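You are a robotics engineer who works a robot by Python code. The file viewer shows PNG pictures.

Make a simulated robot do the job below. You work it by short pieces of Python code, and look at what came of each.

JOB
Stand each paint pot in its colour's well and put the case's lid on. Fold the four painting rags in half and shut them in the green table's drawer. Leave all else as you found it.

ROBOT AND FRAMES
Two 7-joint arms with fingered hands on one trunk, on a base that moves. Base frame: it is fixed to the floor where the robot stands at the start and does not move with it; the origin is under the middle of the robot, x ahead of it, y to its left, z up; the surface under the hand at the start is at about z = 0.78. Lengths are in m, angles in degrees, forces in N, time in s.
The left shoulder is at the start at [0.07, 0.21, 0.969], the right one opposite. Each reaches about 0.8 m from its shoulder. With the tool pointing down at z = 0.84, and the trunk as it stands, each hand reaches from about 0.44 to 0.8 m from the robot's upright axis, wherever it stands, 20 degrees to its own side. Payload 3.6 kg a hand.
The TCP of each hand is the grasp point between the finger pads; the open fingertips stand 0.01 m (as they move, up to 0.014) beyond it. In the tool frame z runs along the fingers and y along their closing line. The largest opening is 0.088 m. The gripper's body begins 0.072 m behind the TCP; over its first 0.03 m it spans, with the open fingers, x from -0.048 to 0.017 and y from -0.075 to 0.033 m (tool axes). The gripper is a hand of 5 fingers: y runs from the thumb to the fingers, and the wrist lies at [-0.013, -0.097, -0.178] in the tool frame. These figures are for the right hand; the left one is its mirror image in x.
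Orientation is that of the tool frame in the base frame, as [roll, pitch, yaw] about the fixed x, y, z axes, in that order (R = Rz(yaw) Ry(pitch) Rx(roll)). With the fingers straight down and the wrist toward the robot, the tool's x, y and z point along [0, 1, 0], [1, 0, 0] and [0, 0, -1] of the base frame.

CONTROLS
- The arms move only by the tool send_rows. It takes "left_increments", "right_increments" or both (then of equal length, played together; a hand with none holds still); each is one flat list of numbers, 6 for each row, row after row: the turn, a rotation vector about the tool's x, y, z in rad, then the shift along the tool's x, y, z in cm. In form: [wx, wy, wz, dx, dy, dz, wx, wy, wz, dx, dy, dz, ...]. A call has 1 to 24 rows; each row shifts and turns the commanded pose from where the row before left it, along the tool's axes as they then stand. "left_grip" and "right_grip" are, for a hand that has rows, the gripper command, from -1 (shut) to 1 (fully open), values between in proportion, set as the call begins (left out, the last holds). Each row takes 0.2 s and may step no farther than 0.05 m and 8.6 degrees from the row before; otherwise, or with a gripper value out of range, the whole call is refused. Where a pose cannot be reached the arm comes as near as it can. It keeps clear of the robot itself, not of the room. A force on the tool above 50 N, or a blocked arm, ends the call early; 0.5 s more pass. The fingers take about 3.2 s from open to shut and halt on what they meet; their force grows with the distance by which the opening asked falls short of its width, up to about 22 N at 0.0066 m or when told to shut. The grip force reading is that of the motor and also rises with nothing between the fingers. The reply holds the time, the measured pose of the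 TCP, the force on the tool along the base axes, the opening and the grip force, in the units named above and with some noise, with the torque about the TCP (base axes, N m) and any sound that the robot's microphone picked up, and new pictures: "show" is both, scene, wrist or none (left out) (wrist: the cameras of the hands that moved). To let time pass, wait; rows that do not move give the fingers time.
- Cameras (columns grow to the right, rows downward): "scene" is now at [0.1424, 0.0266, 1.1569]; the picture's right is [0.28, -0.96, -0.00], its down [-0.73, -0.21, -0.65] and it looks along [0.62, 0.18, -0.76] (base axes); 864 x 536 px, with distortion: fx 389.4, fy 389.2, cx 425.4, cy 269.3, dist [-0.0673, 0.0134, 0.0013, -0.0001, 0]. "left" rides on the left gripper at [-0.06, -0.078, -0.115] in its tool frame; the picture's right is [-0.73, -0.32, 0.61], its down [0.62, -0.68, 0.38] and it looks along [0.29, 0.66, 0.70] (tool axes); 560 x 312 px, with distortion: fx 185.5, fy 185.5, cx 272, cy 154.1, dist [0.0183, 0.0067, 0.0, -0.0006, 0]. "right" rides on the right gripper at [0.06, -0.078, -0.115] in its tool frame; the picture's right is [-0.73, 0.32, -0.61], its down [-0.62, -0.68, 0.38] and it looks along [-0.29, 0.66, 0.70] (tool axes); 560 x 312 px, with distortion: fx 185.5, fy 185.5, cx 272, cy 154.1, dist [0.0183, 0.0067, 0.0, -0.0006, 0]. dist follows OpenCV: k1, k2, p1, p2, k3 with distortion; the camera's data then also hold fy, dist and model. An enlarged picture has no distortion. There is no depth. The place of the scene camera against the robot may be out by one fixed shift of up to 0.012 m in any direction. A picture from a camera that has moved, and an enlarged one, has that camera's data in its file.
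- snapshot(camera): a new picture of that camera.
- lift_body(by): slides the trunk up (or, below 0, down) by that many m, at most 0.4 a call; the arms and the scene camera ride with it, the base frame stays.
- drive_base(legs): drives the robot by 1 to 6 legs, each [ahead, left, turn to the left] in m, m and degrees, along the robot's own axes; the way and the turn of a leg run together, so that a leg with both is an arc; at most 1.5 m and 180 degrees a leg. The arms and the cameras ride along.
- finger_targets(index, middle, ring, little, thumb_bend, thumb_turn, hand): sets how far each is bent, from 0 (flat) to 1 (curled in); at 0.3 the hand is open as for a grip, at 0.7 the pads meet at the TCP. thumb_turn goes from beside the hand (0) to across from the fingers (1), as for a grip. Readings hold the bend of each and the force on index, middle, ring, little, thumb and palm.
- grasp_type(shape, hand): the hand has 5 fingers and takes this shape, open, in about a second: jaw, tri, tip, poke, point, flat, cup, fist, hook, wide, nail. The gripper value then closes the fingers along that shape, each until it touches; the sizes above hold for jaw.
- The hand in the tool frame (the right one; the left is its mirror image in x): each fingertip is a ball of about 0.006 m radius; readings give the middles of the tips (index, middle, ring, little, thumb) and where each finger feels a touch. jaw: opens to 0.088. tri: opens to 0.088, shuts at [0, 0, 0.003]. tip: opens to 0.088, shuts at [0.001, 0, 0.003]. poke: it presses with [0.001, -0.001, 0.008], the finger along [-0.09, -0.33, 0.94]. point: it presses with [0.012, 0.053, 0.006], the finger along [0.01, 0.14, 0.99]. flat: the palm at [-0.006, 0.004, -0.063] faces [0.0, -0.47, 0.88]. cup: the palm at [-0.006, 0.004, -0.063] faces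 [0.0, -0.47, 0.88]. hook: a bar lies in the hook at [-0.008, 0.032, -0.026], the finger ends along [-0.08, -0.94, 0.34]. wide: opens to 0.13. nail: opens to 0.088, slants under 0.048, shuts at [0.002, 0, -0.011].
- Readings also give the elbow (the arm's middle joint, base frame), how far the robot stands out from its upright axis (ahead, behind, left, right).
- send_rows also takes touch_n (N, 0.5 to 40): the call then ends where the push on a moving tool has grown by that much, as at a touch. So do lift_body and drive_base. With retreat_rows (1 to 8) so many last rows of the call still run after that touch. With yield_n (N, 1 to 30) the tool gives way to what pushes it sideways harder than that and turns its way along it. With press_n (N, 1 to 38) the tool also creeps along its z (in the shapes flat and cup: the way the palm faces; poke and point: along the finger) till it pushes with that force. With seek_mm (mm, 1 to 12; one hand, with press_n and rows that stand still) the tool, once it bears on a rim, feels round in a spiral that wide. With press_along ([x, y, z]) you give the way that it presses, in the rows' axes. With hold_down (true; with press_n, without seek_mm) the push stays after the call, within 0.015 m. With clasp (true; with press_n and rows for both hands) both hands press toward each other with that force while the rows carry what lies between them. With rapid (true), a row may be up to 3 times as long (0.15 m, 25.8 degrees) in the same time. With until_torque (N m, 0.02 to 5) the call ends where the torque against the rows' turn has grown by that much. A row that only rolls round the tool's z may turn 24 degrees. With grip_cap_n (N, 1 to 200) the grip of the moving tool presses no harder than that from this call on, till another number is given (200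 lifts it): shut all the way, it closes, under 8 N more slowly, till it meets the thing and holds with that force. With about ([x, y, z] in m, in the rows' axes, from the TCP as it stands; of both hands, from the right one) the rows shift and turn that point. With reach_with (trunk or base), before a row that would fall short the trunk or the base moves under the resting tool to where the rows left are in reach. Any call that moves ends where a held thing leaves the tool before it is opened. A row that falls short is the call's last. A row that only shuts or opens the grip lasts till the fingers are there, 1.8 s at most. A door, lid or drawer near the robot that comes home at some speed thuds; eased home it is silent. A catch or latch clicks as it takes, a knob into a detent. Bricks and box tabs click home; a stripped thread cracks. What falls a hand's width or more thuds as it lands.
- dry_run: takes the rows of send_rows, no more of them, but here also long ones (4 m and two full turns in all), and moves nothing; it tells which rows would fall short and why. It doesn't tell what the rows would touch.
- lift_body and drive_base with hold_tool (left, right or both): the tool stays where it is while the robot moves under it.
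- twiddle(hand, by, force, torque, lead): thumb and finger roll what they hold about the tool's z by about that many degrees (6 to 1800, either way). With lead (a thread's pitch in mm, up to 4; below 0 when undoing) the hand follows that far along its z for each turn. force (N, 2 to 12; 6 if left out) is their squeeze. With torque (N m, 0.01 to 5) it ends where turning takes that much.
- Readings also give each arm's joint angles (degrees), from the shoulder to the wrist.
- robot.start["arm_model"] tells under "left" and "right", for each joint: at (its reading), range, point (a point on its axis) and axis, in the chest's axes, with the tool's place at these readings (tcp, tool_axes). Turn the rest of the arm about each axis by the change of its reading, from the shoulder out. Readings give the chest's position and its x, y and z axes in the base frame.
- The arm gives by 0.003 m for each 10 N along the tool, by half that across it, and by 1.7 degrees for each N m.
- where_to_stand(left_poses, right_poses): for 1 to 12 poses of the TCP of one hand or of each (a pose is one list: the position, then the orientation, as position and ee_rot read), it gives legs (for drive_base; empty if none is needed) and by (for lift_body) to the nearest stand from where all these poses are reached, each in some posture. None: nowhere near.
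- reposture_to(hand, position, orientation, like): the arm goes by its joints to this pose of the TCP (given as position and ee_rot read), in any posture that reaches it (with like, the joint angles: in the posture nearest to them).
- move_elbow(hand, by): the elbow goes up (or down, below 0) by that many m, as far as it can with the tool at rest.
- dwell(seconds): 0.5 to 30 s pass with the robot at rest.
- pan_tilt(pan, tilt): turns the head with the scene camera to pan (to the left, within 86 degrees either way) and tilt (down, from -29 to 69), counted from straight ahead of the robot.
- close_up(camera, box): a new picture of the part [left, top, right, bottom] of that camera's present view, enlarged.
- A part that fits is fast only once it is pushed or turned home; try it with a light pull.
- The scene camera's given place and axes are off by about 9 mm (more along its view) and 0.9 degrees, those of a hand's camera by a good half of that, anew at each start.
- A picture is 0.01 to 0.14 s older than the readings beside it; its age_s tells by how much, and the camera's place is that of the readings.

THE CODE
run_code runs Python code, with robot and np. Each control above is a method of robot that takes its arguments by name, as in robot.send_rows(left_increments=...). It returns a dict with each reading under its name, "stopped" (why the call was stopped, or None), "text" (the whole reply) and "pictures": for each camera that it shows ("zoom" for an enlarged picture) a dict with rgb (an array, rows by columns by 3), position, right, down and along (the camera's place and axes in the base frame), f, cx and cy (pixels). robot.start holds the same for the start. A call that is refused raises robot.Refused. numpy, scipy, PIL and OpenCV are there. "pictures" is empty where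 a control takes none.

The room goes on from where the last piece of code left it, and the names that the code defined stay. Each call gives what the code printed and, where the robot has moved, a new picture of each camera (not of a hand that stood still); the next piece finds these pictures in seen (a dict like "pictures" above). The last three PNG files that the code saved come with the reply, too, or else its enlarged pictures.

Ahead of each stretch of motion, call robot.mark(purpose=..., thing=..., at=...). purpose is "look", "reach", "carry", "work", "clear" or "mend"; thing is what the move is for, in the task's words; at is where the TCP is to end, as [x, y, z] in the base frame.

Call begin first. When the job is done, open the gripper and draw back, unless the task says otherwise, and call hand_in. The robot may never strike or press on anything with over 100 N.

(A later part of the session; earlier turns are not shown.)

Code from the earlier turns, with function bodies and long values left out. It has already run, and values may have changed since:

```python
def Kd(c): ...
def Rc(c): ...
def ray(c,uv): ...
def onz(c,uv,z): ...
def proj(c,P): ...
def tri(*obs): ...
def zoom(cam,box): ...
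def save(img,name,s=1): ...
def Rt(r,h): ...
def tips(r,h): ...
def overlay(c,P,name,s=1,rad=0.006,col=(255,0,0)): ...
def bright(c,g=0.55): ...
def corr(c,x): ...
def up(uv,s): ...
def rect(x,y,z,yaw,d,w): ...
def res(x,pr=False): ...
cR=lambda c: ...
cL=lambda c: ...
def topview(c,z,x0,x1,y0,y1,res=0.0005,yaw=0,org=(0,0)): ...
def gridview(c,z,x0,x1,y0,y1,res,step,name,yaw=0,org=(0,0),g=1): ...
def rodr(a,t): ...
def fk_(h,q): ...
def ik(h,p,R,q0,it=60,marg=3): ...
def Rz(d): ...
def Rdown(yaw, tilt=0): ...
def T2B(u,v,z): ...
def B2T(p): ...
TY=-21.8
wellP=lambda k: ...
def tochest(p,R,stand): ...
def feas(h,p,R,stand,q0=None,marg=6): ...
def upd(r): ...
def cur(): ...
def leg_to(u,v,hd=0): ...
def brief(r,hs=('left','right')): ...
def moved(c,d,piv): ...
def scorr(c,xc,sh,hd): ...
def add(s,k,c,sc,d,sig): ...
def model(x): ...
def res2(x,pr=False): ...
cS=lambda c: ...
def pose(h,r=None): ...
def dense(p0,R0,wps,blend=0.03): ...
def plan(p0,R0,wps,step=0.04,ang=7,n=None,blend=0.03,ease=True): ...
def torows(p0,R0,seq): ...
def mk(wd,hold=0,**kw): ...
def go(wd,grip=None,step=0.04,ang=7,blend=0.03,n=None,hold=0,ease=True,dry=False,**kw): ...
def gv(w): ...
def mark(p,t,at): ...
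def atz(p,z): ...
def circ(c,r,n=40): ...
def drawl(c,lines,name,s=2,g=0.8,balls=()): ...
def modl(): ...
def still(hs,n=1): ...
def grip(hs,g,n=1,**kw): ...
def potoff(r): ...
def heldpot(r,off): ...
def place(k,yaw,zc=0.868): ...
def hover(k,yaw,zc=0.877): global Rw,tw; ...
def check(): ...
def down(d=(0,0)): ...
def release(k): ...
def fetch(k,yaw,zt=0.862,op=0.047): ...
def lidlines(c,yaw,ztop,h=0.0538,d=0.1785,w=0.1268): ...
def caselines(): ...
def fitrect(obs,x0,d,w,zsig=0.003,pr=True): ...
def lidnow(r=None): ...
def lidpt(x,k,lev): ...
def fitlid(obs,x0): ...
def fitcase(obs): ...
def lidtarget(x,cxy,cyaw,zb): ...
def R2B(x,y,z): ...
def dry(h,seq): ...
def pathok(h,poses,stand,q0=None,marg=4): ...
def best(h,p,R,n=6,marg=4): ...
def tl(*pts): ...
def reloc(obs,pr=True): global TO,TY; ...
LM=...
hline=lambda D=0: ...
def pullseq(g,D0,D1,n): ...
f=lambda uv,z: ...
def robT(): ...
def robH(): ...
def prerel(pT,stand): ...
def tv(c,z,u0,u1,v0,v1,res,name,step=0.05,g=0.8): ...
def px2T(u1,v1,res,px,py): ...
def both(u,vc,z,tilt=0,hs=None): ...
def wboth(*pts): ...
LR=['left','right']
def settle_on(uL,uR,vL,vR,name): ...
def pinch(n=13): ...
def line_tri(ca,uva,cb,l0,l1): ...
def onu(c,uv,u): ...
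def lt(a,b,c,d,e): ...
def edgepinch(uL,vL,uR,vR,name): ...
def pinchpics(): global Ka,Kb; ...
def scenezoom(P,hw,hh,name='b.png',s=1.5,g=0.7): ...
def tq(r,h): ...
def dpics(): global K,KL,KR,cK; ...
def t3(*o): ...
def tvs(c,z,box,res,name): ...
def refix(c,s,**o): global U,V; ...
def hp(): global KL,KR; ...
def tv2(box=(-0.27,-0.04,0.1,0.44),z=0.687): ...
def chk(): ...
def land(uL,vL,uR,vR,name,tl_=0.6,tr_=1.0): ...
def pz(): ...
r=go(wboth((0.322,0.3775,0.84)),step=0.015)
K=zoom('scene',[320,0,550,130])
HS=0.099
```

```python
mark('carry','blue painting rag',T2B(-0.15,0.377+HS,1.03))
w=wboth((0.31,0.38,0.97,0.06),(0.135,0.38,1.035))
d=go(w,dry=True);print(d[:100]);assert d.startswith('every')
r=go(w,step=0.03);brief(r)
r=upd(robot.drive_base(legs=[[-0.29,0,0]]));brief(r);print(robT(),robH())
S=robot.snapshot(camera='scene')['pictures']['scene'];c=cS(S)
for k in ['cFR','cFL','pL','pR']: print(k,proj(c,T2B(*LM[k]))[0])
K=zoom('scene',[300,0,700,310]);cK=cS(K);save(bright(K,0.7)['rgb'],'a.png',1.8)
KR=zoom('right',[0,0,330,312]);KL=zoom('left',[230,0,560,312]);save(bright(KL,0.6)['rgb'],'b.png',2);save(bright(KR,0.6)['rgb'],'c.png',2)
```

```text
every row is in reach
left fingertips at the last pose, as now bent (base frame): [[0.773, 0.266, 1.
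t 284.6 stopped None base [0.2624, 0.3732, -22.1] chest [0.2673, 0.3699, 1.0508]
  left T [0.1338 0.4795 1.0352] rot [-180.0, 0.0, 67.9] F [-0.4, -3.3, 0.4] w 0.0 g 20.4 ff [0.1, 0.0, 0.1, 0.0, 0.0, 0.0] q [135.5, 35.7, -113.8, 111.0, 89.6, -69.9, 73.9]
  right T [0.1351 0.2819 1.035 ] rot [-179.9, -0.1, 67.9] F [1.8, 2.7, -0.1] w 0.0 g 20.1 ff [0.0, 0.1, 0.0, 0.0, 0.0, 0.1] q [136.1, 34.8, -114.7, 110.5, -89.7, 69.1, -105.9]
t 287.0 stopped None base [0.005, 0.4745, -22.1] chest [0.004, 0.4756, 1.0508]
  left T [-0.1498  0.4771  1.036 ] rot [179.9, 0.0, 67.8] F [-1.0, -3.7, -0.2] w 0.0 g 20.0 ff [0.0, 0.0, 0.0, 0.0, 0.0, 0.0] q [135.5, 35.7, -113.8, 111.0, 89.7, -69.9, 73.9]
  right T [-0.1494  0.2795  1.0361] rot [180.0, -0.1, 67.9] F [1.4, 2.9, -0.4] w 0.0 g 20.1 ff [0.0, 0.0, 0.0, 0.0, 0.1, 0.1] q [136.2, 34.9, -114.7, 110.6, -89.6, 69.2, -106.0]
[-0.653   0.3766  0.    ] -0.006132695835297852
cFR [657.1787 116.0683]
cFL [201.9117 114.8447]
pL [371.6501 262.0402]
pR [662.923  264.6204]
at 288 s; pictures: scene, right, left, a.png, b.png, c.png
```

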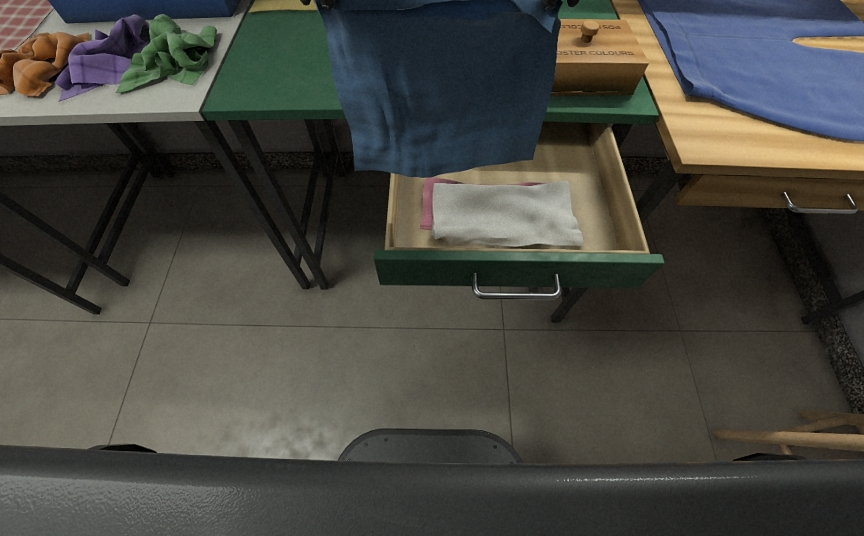

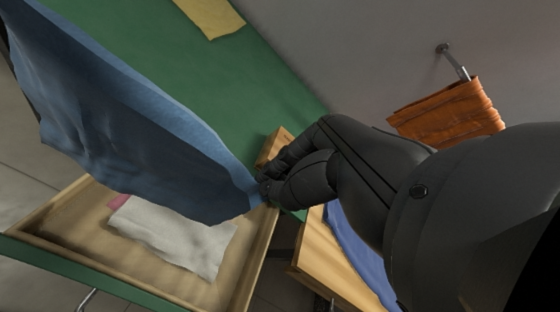

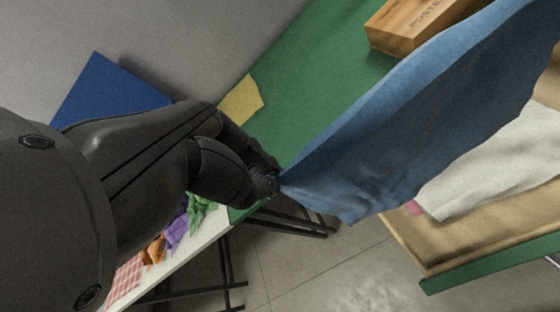

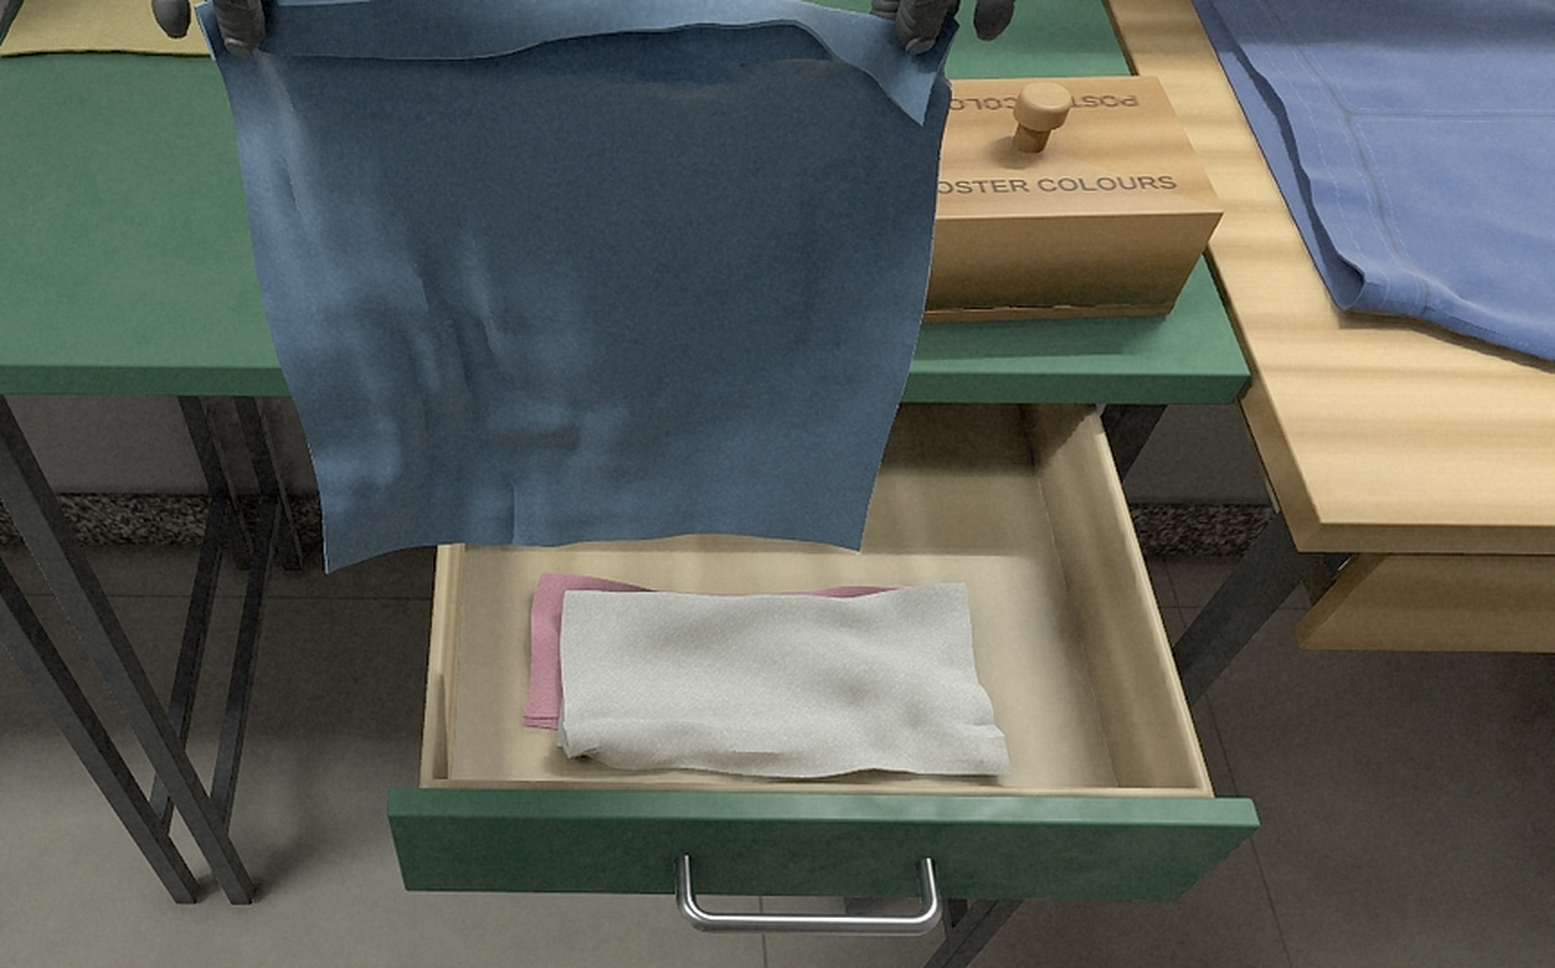

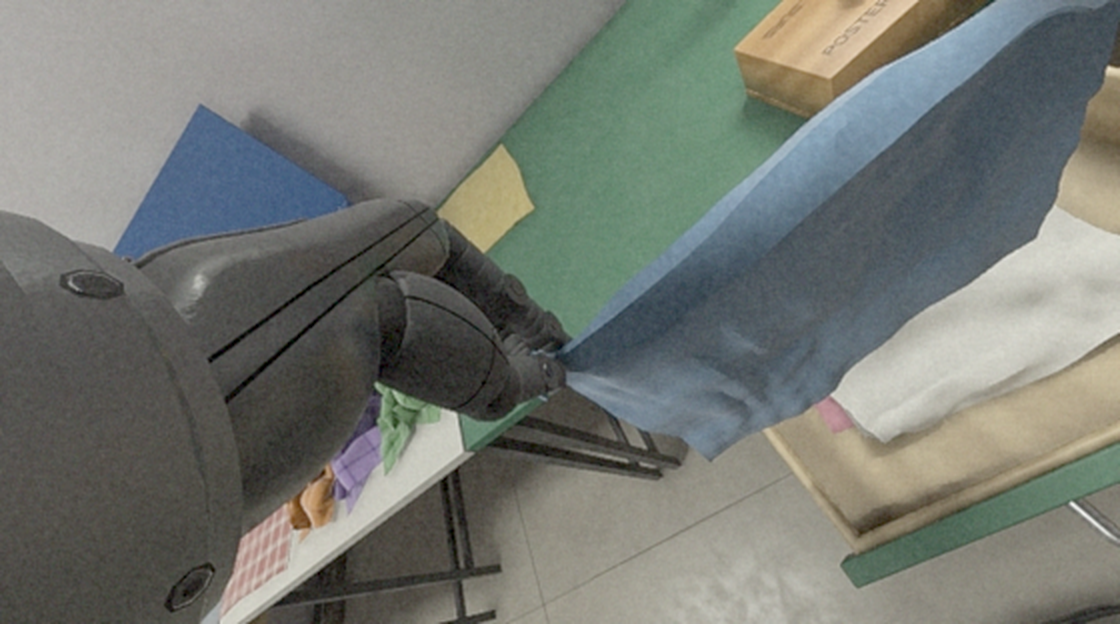

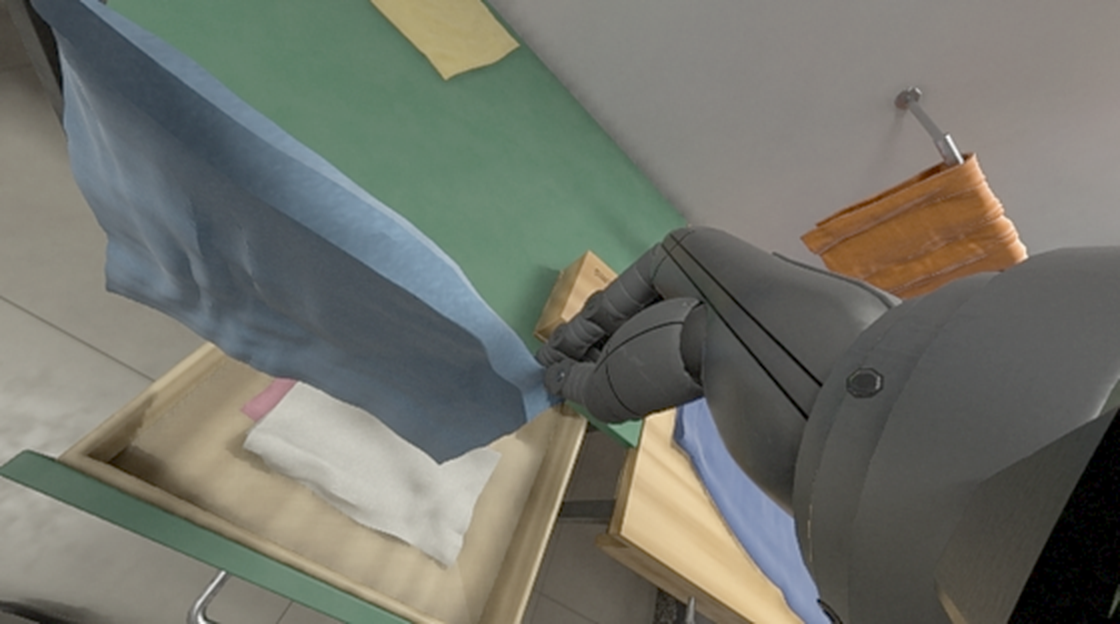

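```python
refix(cK,1.8,pL=(387,816),pR=(1259,826),cFR=(1249,375))
brief(cur())
a=cL(KL);b=cR(KR)
t3((cK,(327,573)),(a,(711,462)),(b,(106,290)))
t3((cK,(861,551)),(a,(1036,238)),(b,(440,464)))
t3((cK,(922,126)),(b,(526,424)))
print('white')
t3((cK,(1008,774)),(b,(446,567)))
t3((cK,(571,756)),(a,(882,443)),(b,(243,447)))
t3((cK,(965,583)),(b,(502,452)))
for uv in [(420,57),(600,32),(760,24)]: print(onu(cK,up(uv,1.8),-0.175))
```

```text
reloc [ 0.0013 -0.0037 -0.1906] TY -22.28445313179479 [-0.3  0.3 -0.1 -0.2  0.5 -0.3 -0.2]
[-0.6569  0.3773  0.    ] 0.18445313179478973
t 287.0 stopped None base [0.005, 0.4745, -22.1] chest [0.004, 0.4756, 1.0508]
  left T [-0.1541  0.4795  1.036 ] rot [179.9, 0.0, 67.8] F [-1.0, -3.7, -0.2] w 0.0 g 20.0 ff [0.0, 0.0, 0.0, 0.0, 0.0, 0.0] q [135.5, 35.7, -113.8, 111.0, 89.7, -69.9, 73.9]
  right T [-0.1529  0.2819  1.0361] rot [180.0, -0.1, 67.9] F [1.4, 2.9, -0.4] w 0.0 g 20.1 ff [0.0, 0.0, 0.0, 0.0, 0.1, 0.1] q [136.2, 34.9, -114.7, 110.6, -89.6, 69.2, -106.0]
[-0.1637  0.4956  0.8001] [0.0012, 0.0011, 0.0017]
[-0.1464  0.2378  0.8006] [0.0015, 0.0028, 0.0014]
[-0.1681  0.2744  1.0113] [0.0004, 0.0004]
white
[-0.2025  0.1399  0.6875] [0.0017, 0.0017]
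[-0.193   0.3768  0.6844] [0.0011, 0.0021, 0.0011]
[-0.0675  0.1401  0.6865] [0.0001, 0.0001]
[-0.175  0.427  1.034]
[-0.175   0.375   1.0409]
[-0.175   0.3298  1.0432]
at 288 s; pictures: none, as the robot has not moved
```

```python
HS=0.098;VC=0.272;A=-0.197
w=wboth((-0.18,0.30,1.02,0.04),(A,VC,0.965,0.02),(A+0.003,VC,0.926,0.01),(A+0.138,VC,0.797))
d=go(w,dry=True);print(d[:100]);assert d.startswith('every')
mark('work','blue painting rag',w['left'][-1][0])
r=go(w,step=0.02);brief(r)
def dpics():
    global K,KR,KL,cK
    K=zoom('scene',[380,120,660,290]);cK=cS(K);save(bright(K,0.7)['rgb'],'a.png',1.8)
    KR=zoom('right',[0,0,400,312]);KL=zoom('left',[160,0,560,312]);save(bright(KL,0.6)['rgb'],'b.png',2);save(bright(KR,0.6)['rgb'],'c.png',2)
dpics()
```

```text
every row is in reach
left fingertips at the last pose, as now bent (base frame): [[0.557, 0.234, 0.
t 295.0 stopped None base [0.0048, 0.4746, -22.1] chest [0.0052, 0.4742, 1.0517]
  left T [-0.0584  0.3689  0.7965] rot [-179.9, 0.0, 67.9] F [-0.5, -1.7, 0.2] w 0.0 g 19.9 ff [0.0, 0.1, 0.0, 0.0, 0.1, 0.0] q [98.6, 10.9, -116.2, 83.5, 61.2, -58.7, 87.4]
  right T [-0.0585  0.1735  0.7966] rot [-179.8, -0.1, 67.9] F [0.1, 1.5, 0.2] w 0.0 g 20.0 ff [0.0, 0.0, 0.0, 0.0, 0.1, 0.0] q [105.2, 42.6, -125.3, 97.5, -121.0, 45.6, -106.8]
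at 295 s; pictures: scene, right, left, a.png, b.png, c.png
```

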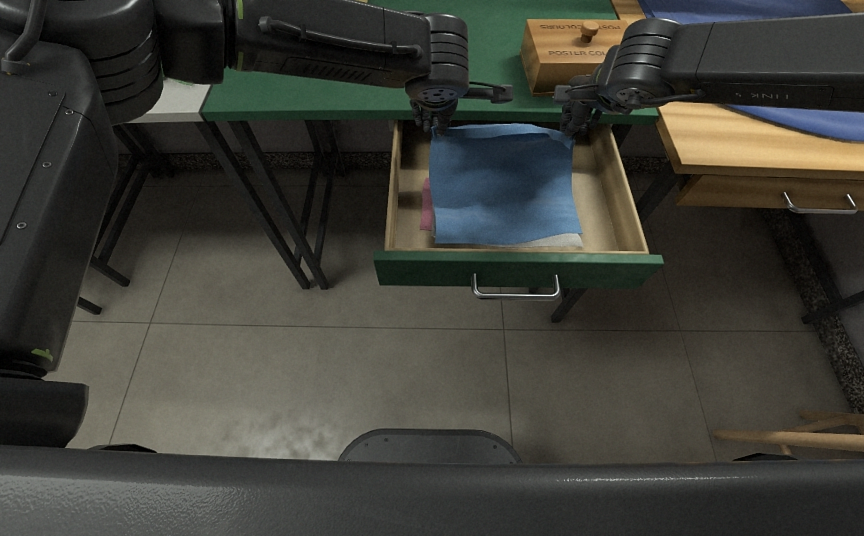

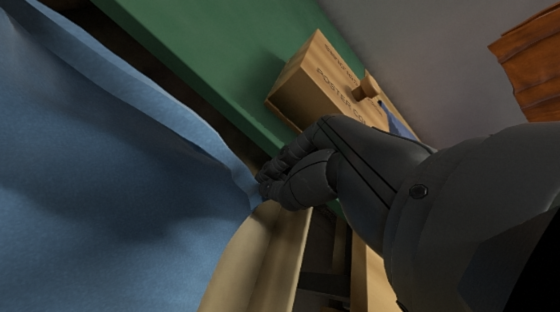

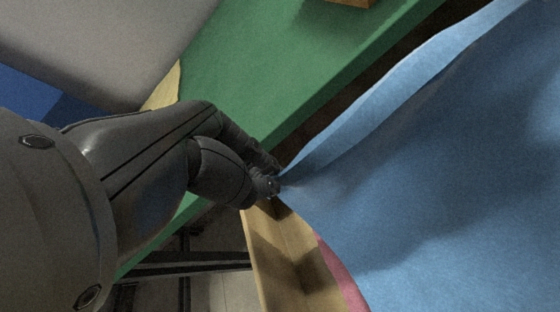

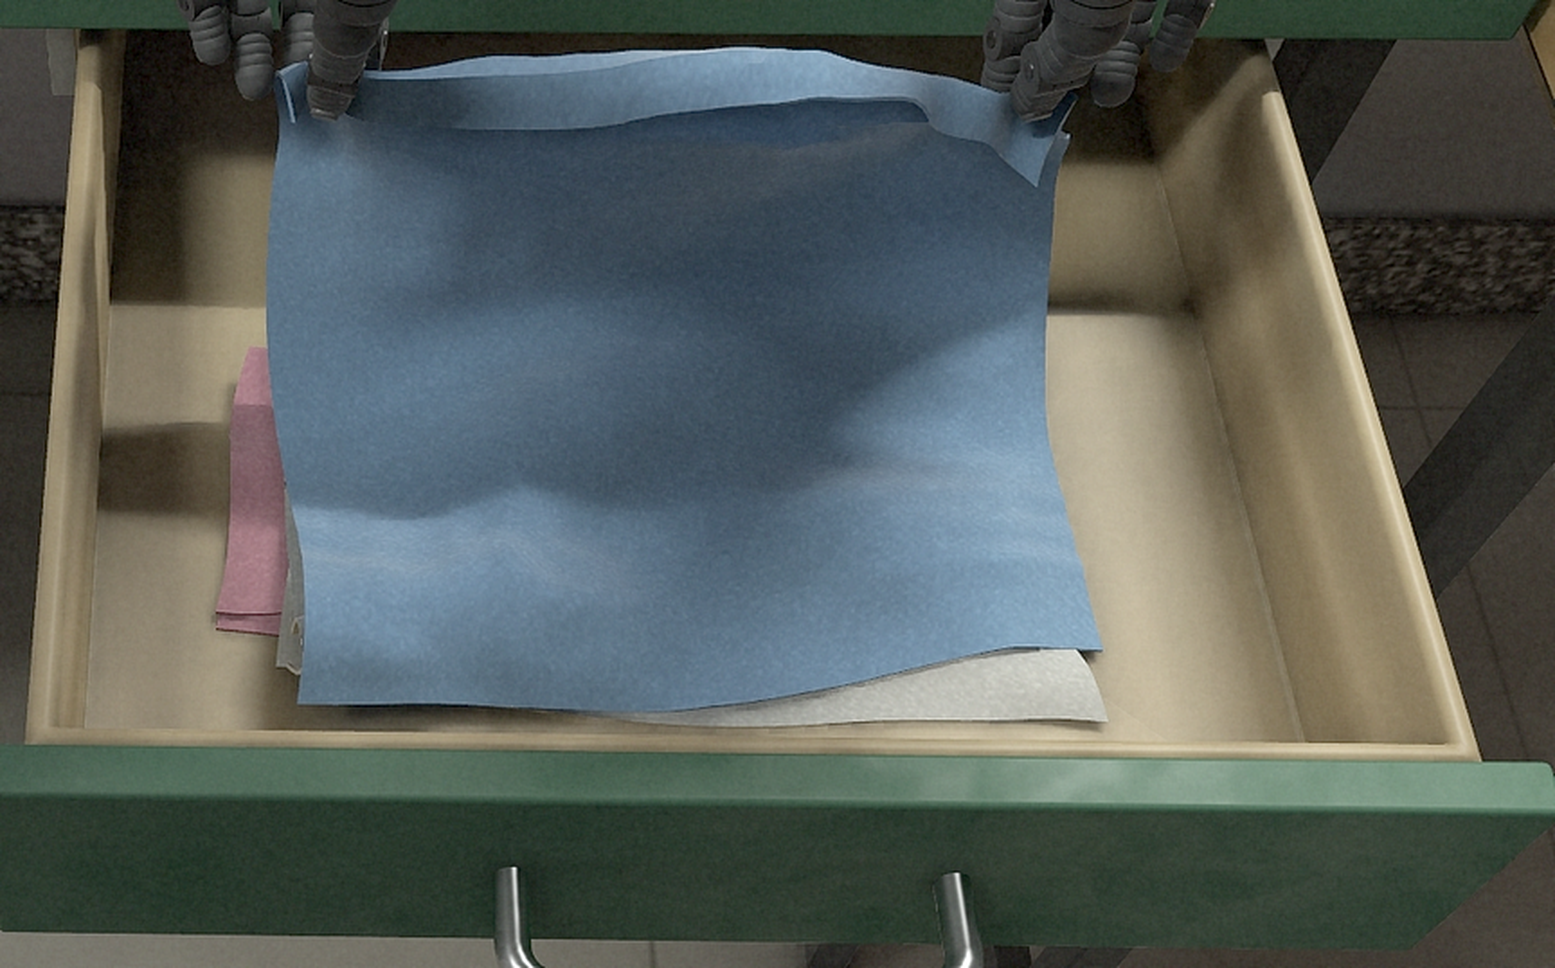

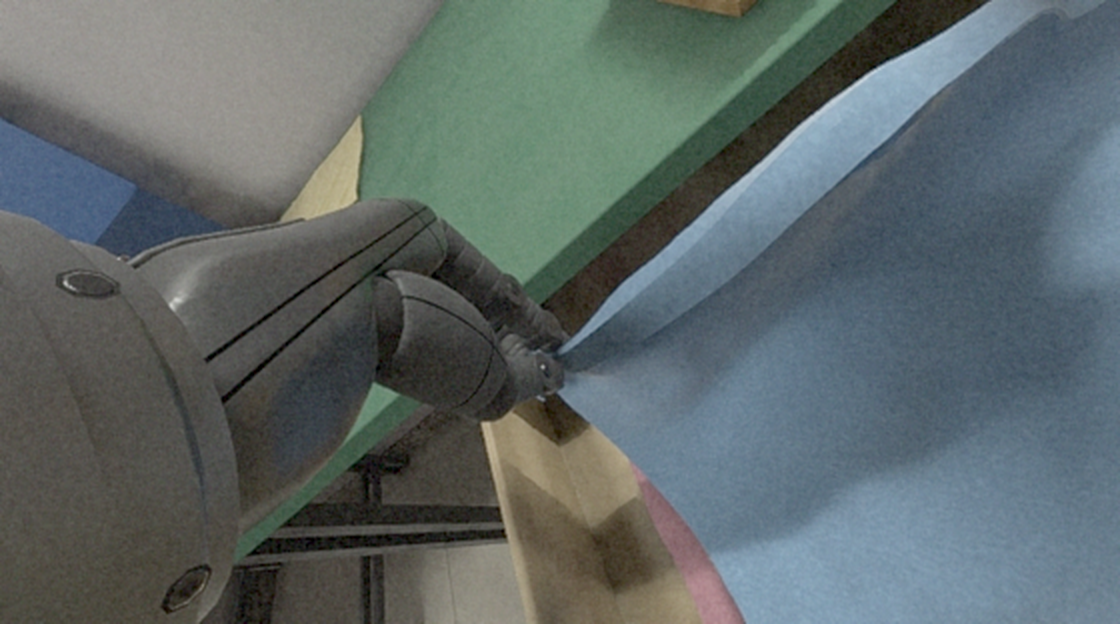

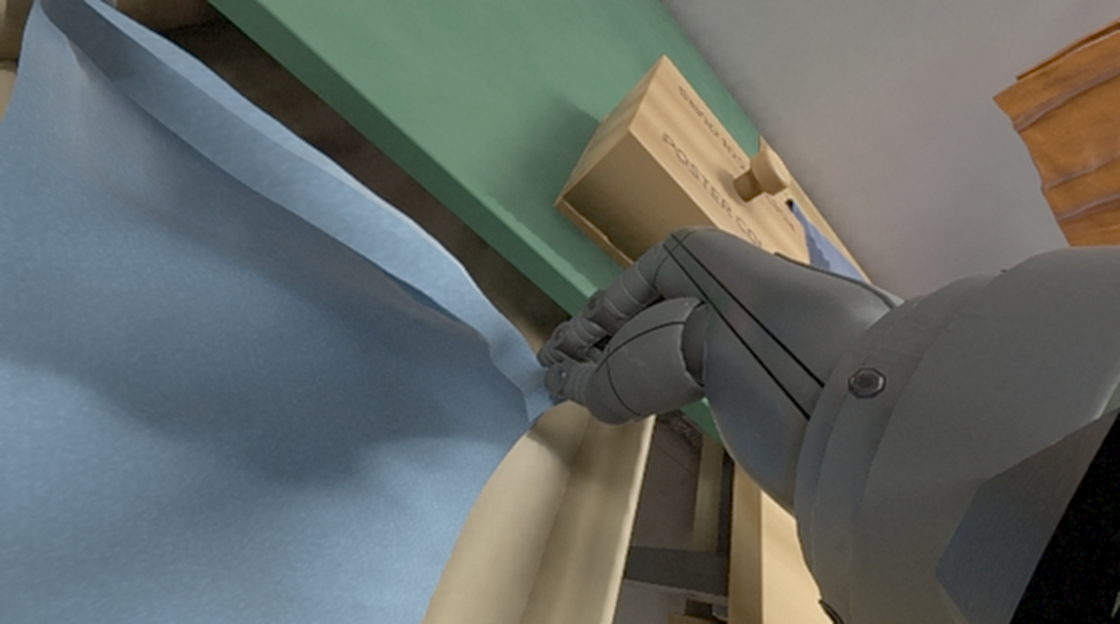

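```python
for uv in [(298,703),(500,708),(680,709),(850,683),(1020,648),(1102,650)]: print(B2T(onz(cK,up(uv,1.8),0.69)),B2T(onz(cK,up(uv,1.8),0.70)))
print('white',B2T(onz(cK,up((1107,721),1.8),0.687)),'pink',B2T(onz(cK,up((216,629),1.8),0.682)))
```

```text
[-0.2026  0.3772  0.69  ] [-0.2088  0.3773  0.7   ]
[-0.2034  0.3172  0.69  ] [-0.2096  0.3185  0.7   ]
[-0.203   0.2639  0.69  ] [-0.2092  0.2662  0.7   ]
[-0.1931  0.2125  0.69  ] [-0.1995  0.2157  0.7   ]
[-0.1799  0.1599  0.69  ] [-0.1865  0.1641  0.7   ]
[-0.1802  0.1354  0.69  ] [-0.1868  0.1401  0.7   ]
white [-0.2034  0.1368  0.687 ] pink [-0.1713  0.4025  0.682 ]
at 295 s; pictures: none, as the robot has not moved
```

```python
R0=Rdown(TY)
w={'left':[(T2B(-0.135,0.362,0.792),R0,0.03),(T2B(-0.184,0.357,0.745),R0,0.012),(T2B(-0.175,0.357,0.716),R0)],
   'right':[(T2B(-0.115,0.168,0.792),R0,0.03),(T2B(-0.16,0.163,0.745),R0,0.012),(T2B(-0.149,0.163,0.717),R0)]}
d=go(w,dry=True);print(d[:100]);assert d.startswith('every')
mark('work','blue painting rag',w['left'][-1][0])
r=go(w,step=0.018);brief(r);dpics()
```

```text
every row is in reach
left fingertips at the last pose, as now bent (base frame): [[0.444, 0.267, 0.
t 297.8 stopped None base [0.0048, 0.4746, -22.1] chest [0.0045, 0.4743, 1.0503]
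  left T [-0.1755  0.3569  0.7156] rot [179.9, 0.0, 67.4] F [-0.6, -1.9, 0.2] w 0.0 g 20.3 ff [0.0, 0.0, 0.0, 0.1, 0.0, 0.1] q [92.5, 10.3, -122.1, 104.1, 43.5, -67.9, 113.2]
  right T [-0.1487  0.1631  0.7166] rot [-179.9, -0.2, 67.3] F [0.3, 2.8, 0.7] w 0.0 g 20.3 ff [0.1, 0.0, 0.0, 0.0, 0.0, 0.0] q [93.6, 52.5, -124.9, 113.8, -146.0, 51.2, -89.7]
at 298 s; pictures: scene, right, left, a.png, b.png, c.png
```

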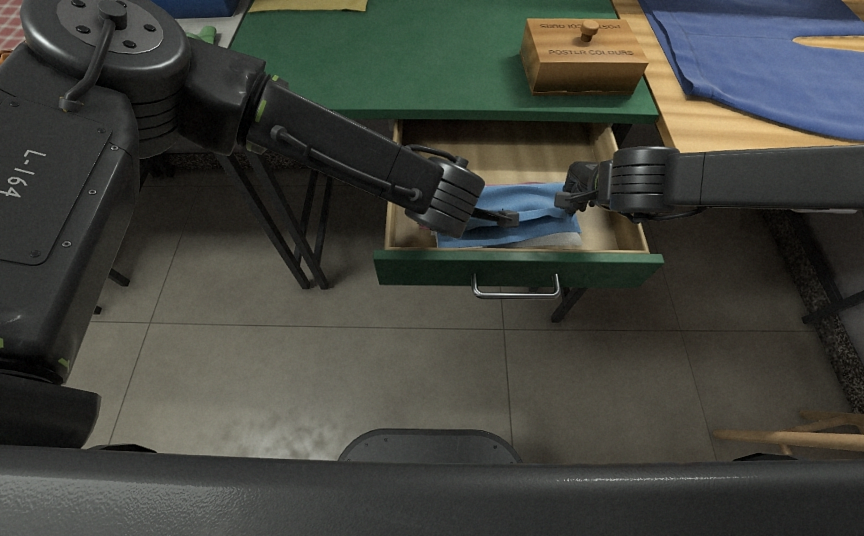

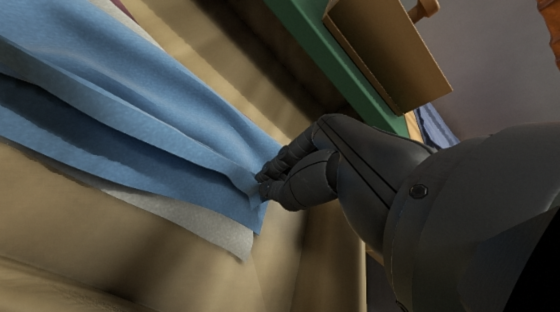

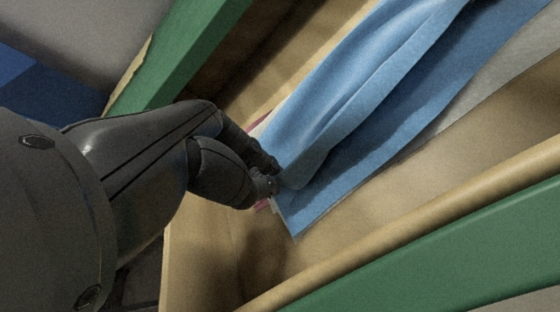

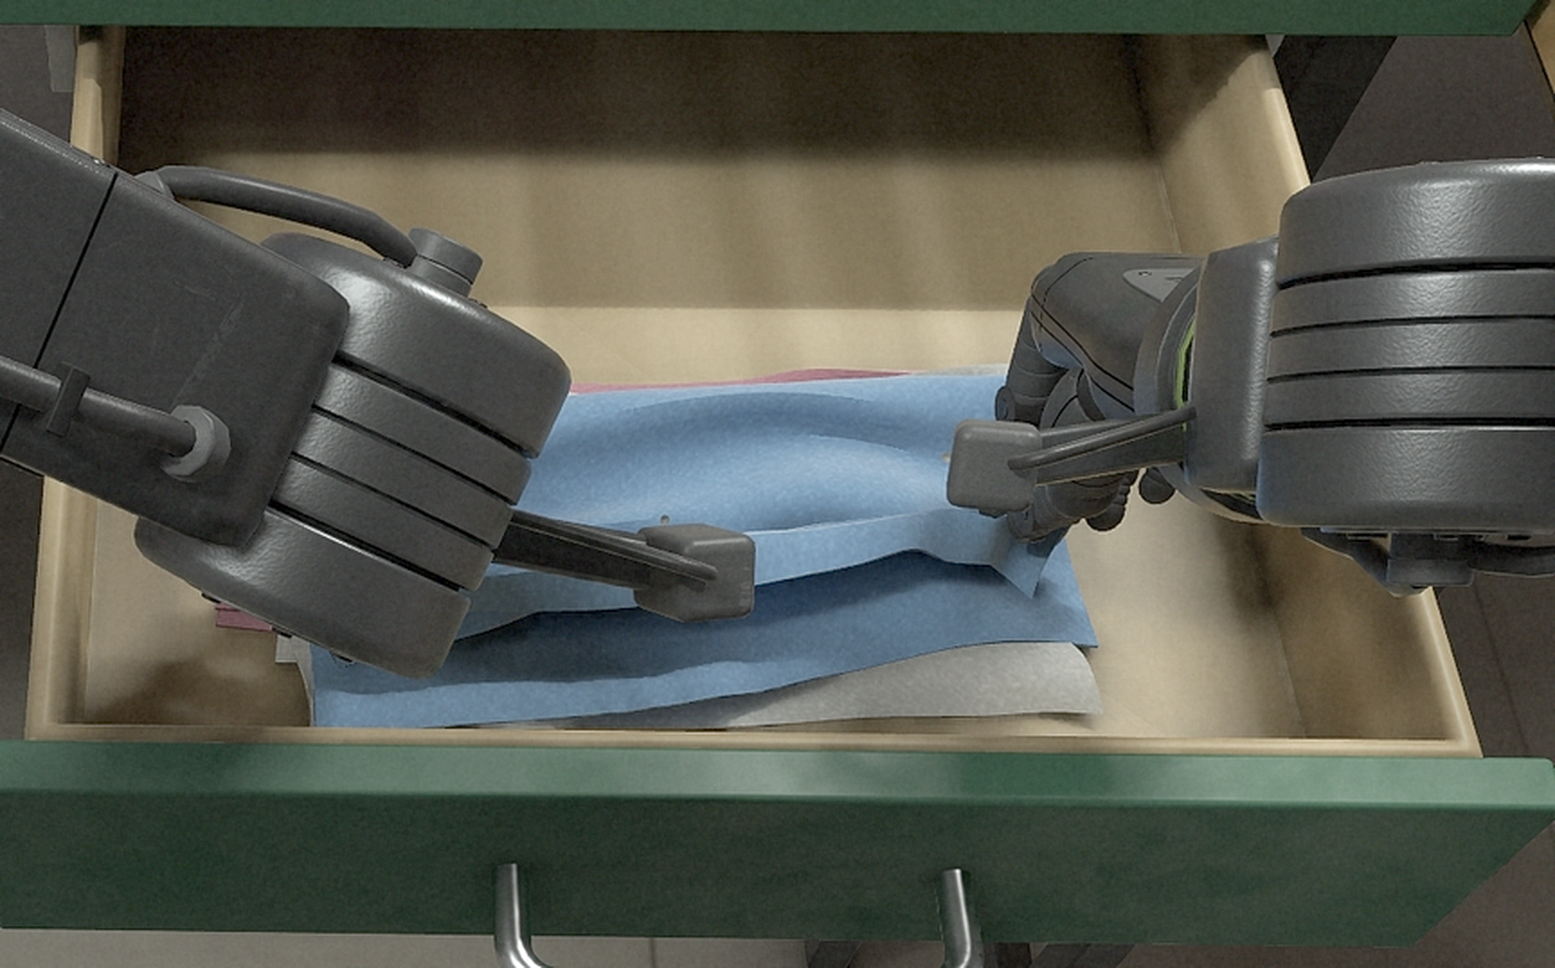

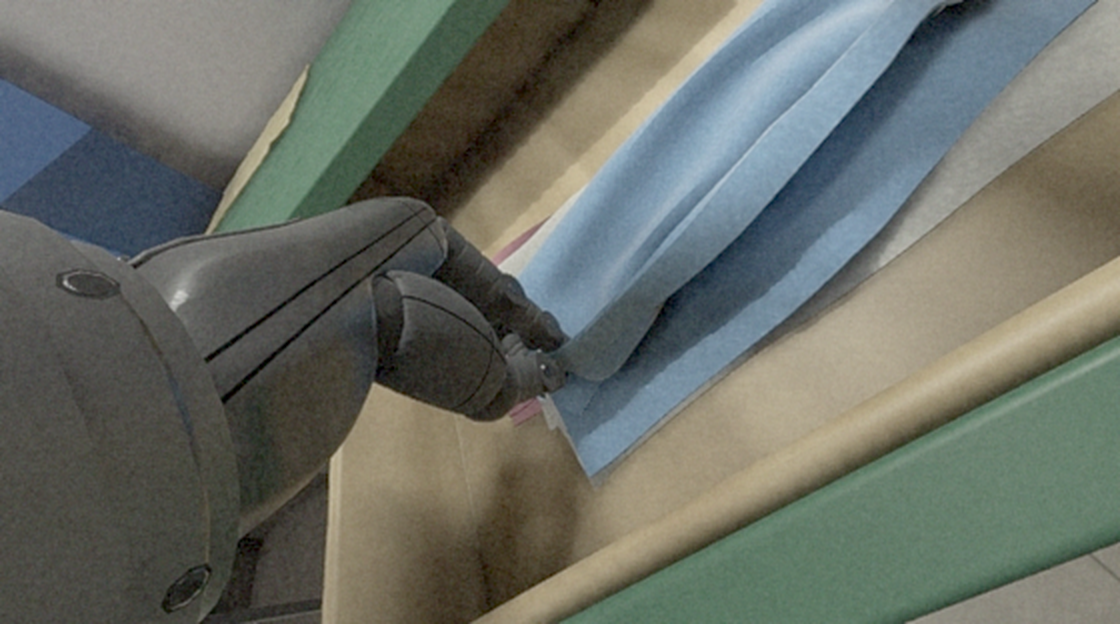

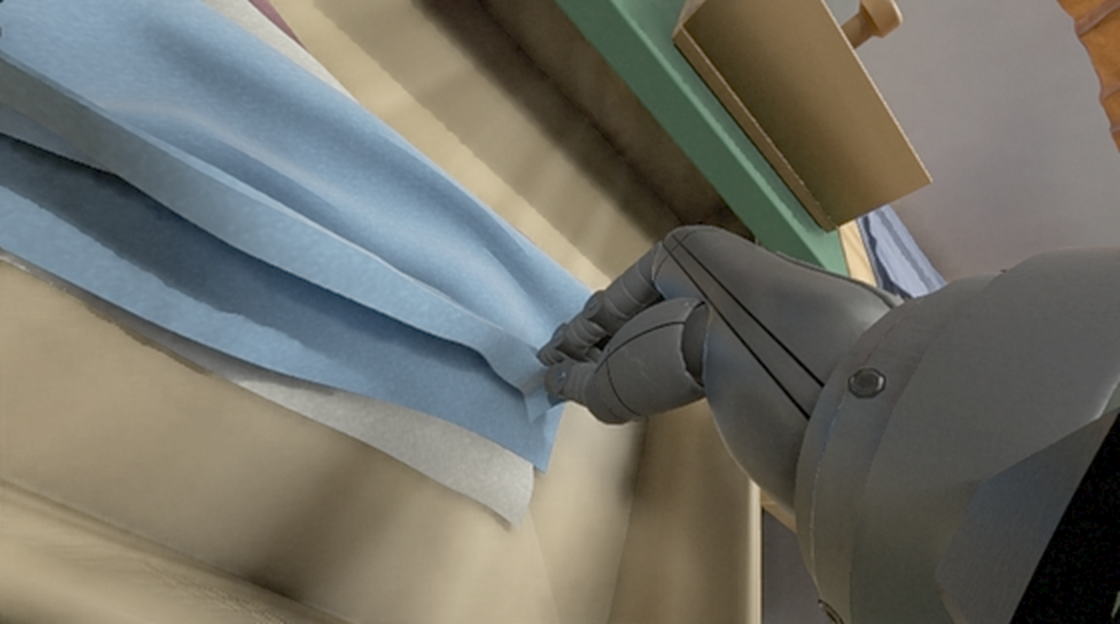

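```python
a=cL(KL);b=cR(KR)
t3((cK,(1098,646)),(b,(545,473)))
t3((cK,(1033,598)),(b,(530,424)))
t3((cK,(1102,713)),(b,(514,527)))
print([B2T(onz(a,up((592,479),2),z)) for z in (0.685,0.69,0.695)])
for uv in [(600,393),(800,382),(990,375)]: print('fold',B2T(onz(cK,up(uv,1.8),0.70)))
for uv in [(380,112),(520,228),(590,288)]: print('foldR',B2T(onz(b,up(uv,2),0.70)))
for uv in [(525,272),(620,140),(750,10)]: print('foldL',B2T(onz(a,up(uv,2),0.70)))
```

```text
[-0.1726  0.1314  0.6791] [0.0002, 0.0002]
[-0.1601  0.1518  0.6859] [0.0, 0.0]
[-0.1989  0.1366  0.6816] [0.0008, 0.0008]
[array([-0.2111,  0.3731,  0.685 ]), array([-0.2127,  0.3705,  0.69  ]), array([-0.2144,  0.3679,  0.695 ])]
fold [-0.0933  0.2823  0.7   ]
fold [-0.0879  0.2186  0.7   ]
fold [-0.0842  0.158   0.7   ]
foldR [-0.0853  0.2914  0.7   ]
foldR [-0.0802  0.2102  0.7   ]
foldR [-0.0783  0.1585  0.7   ]
foldL [-0.1085  0.3559  0.7   ]
foldL [-0.0819  0.2765  0.7   ]
foldL [-0.0786  0.1982  0.7   ]
at 298 s; pictures: none, as the robot has not moved
```

```python
def P(u,v,z,b=None): return (T2B(u,v,z),R0)+((b,) if b is not None else ())
w={'left':[P(-0.145,0.36,0.77,0.02),P(-0.10,0.362,0.797,0.015),P(-0.062,0.364,0.765,0.008),P(-0.10,0.361,0.742,0.015),P(-0.174,0.355,0.734,0.008),P(-0.173,0.355,0.715)],
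   'right':[P(-0.12,0.166,0.772,0.02),P(-0.08,0.167,0.802,0.015),P(-0.045,0.169,0.768,0.008),P(-0.08,0.167,0.744,0.015),P(-0.145,0.162,0.735,0.008),P(-0.142,0.162,0.715)]}
d=go(w,dry=True);print(d[:100]);assert d.startswith('every')
mark('mend','blue painting rag',w['left'][-1][0])
r=go(w,step=0.016);brief(r);dpics()
```

```text
every row is in reach
left fingertips at the last pose, as now bent (base frame): [[0.446, 0.264, 0.
t 302.4 stopped None base [0.0049, 0.4746, -22.1] chest [0.0046, 0.4742, 1.0516]
  left T [-0.1728  0.3554  0.715 ] rot [179.9, 0.0, 68.0] F [-0.5, -3.0, 0.7] w 0.0 g 20.0 ff [0.0, 0.0, 0.0, 0.1, 0.0, 0.1] q [89.0, 11.6, -118.5, 103.1, 42.0, -70.5, 110.4]
  right T [-0.1417  0.1621  0.7154] rot [179.8, 0.1, 68.0] F [0.2, 2.3, 0.5] w 0.0 g 19.7 ff [0.1, 0.0, 0.0, 0.0, 0.1, 0.0] q [93.2, 51.8, -124.7, 112.2, -146.0, 50.2, -90.7]
at 302 s; pictures: scene, right, a.png, b.png, c.png
```

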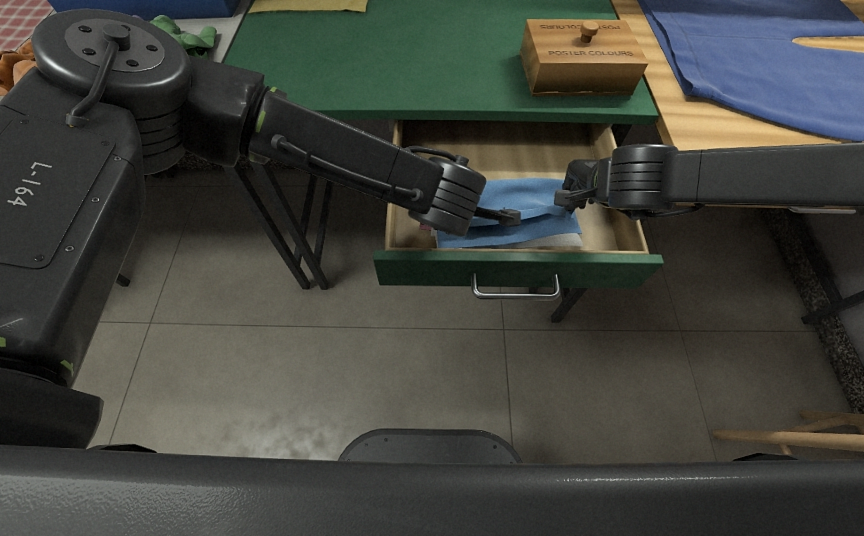

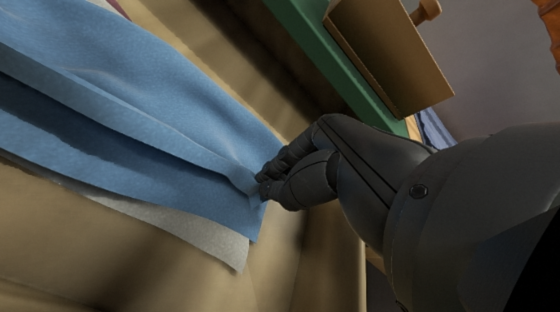

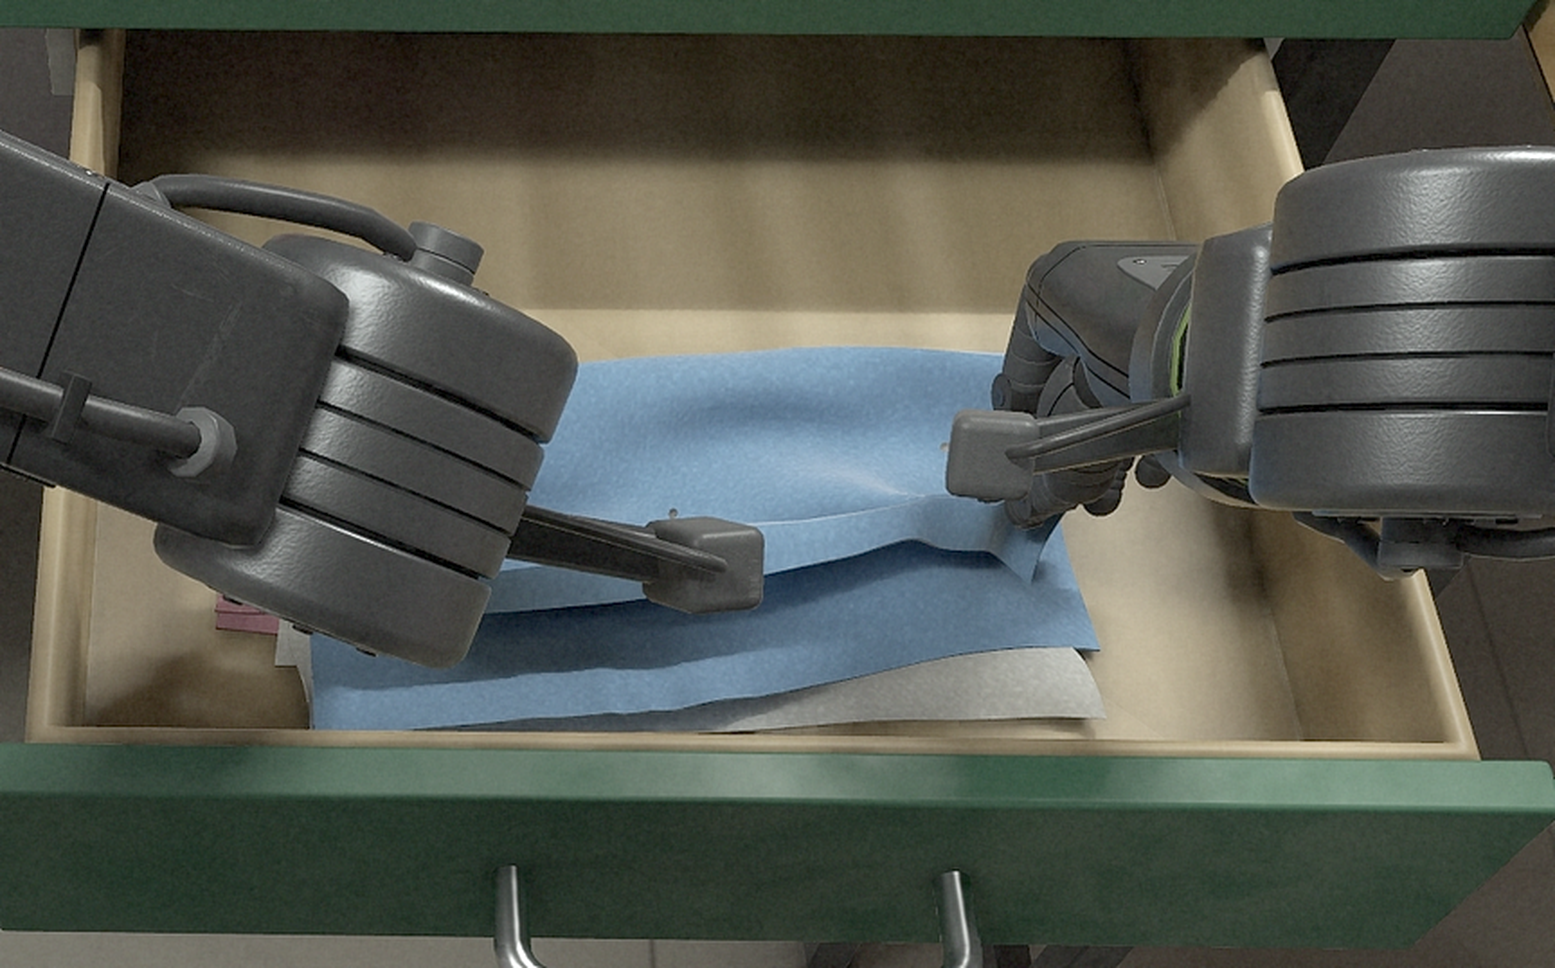

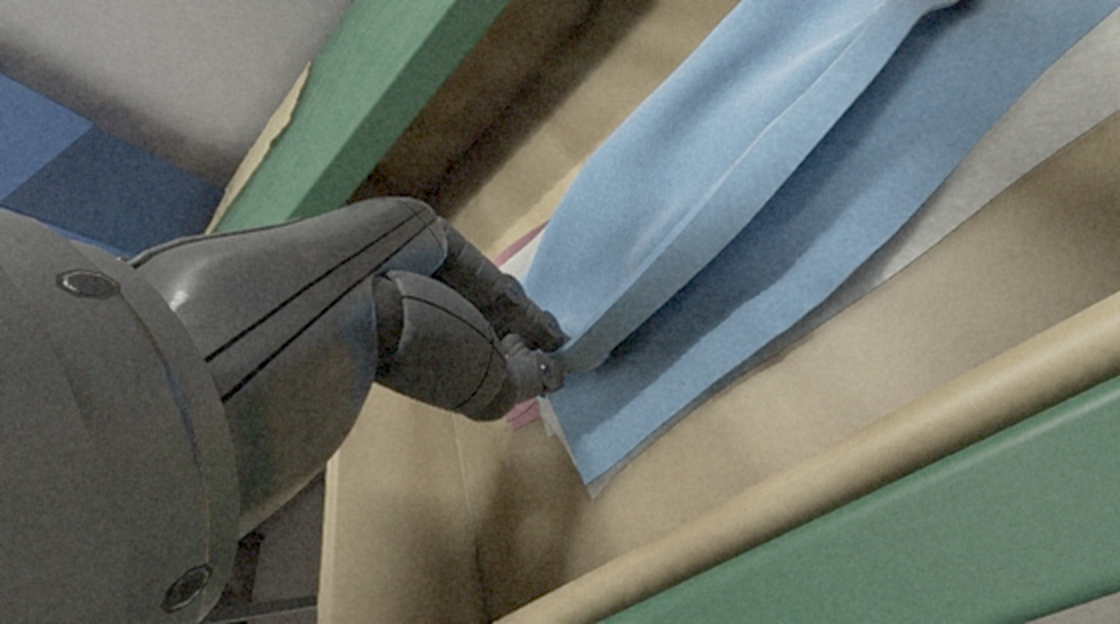

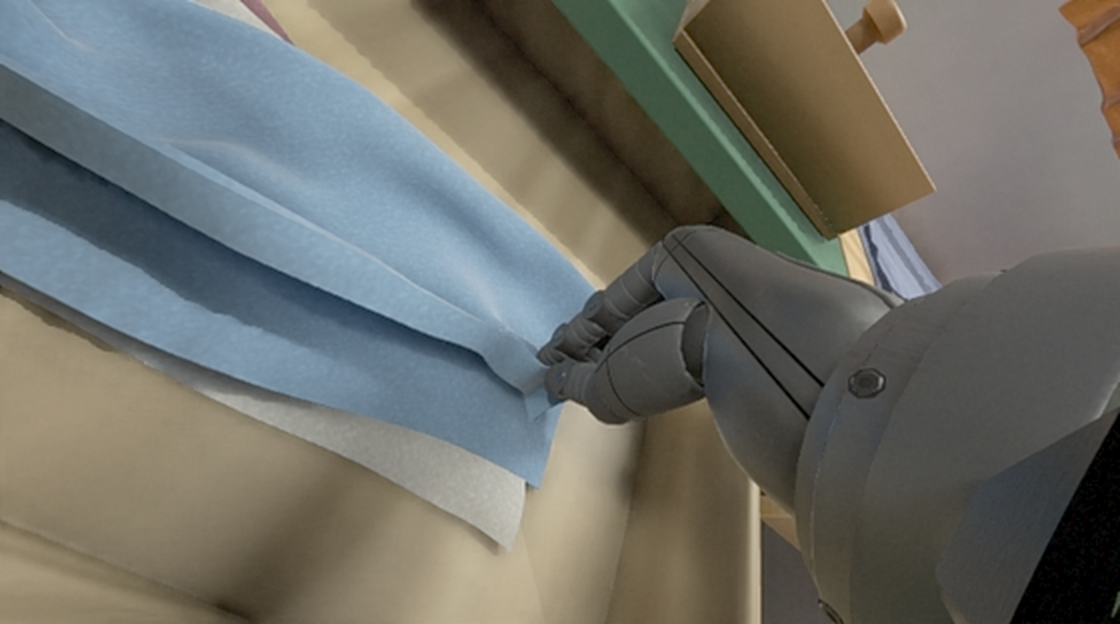

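```python
mark('clear','blue painting rag',T2B(-0.17,0.357,0.76))
r=grip(LR,gv(0.034),1)
r=go({'left':[P(-0.173,0.357,0.755)],'right':[P(-0.142,0.162,0.755)]},step=0.02);brief(r);dpics()
```

```text
t 305.7 stopped None base [0.0049, 0.4746, -22.1] chest [0.0046, 0.4743, 1.051]
  left T [-0.1724  0.3571  0.7552] rot [179.9, 0.0, 67.9] F [0.3, -0.2, 0.3] w 0.0338 g 0.1 ff [0.0, 0.0, 0.1, 0.0, 0.1, 0.0] q [93.8, 13.4, -115.8, 106.8, 46.8, -72.4, 108.3]
  right T [-0.1418  0.1628  0.7551] rot [179.8, 0.2, 67.9] F [0.1, -0.3, -0.5] w 0.0332 g 0.1 ff [0.0, 0.0, 0.1, 0.0, 0.0, 0.1] q [99.6, 53.6, -124.7, 115.9, -139.6, 52.5, -94.5]
at 306 s; pictures: scene, right, left, a.png, b.png, c.png
```

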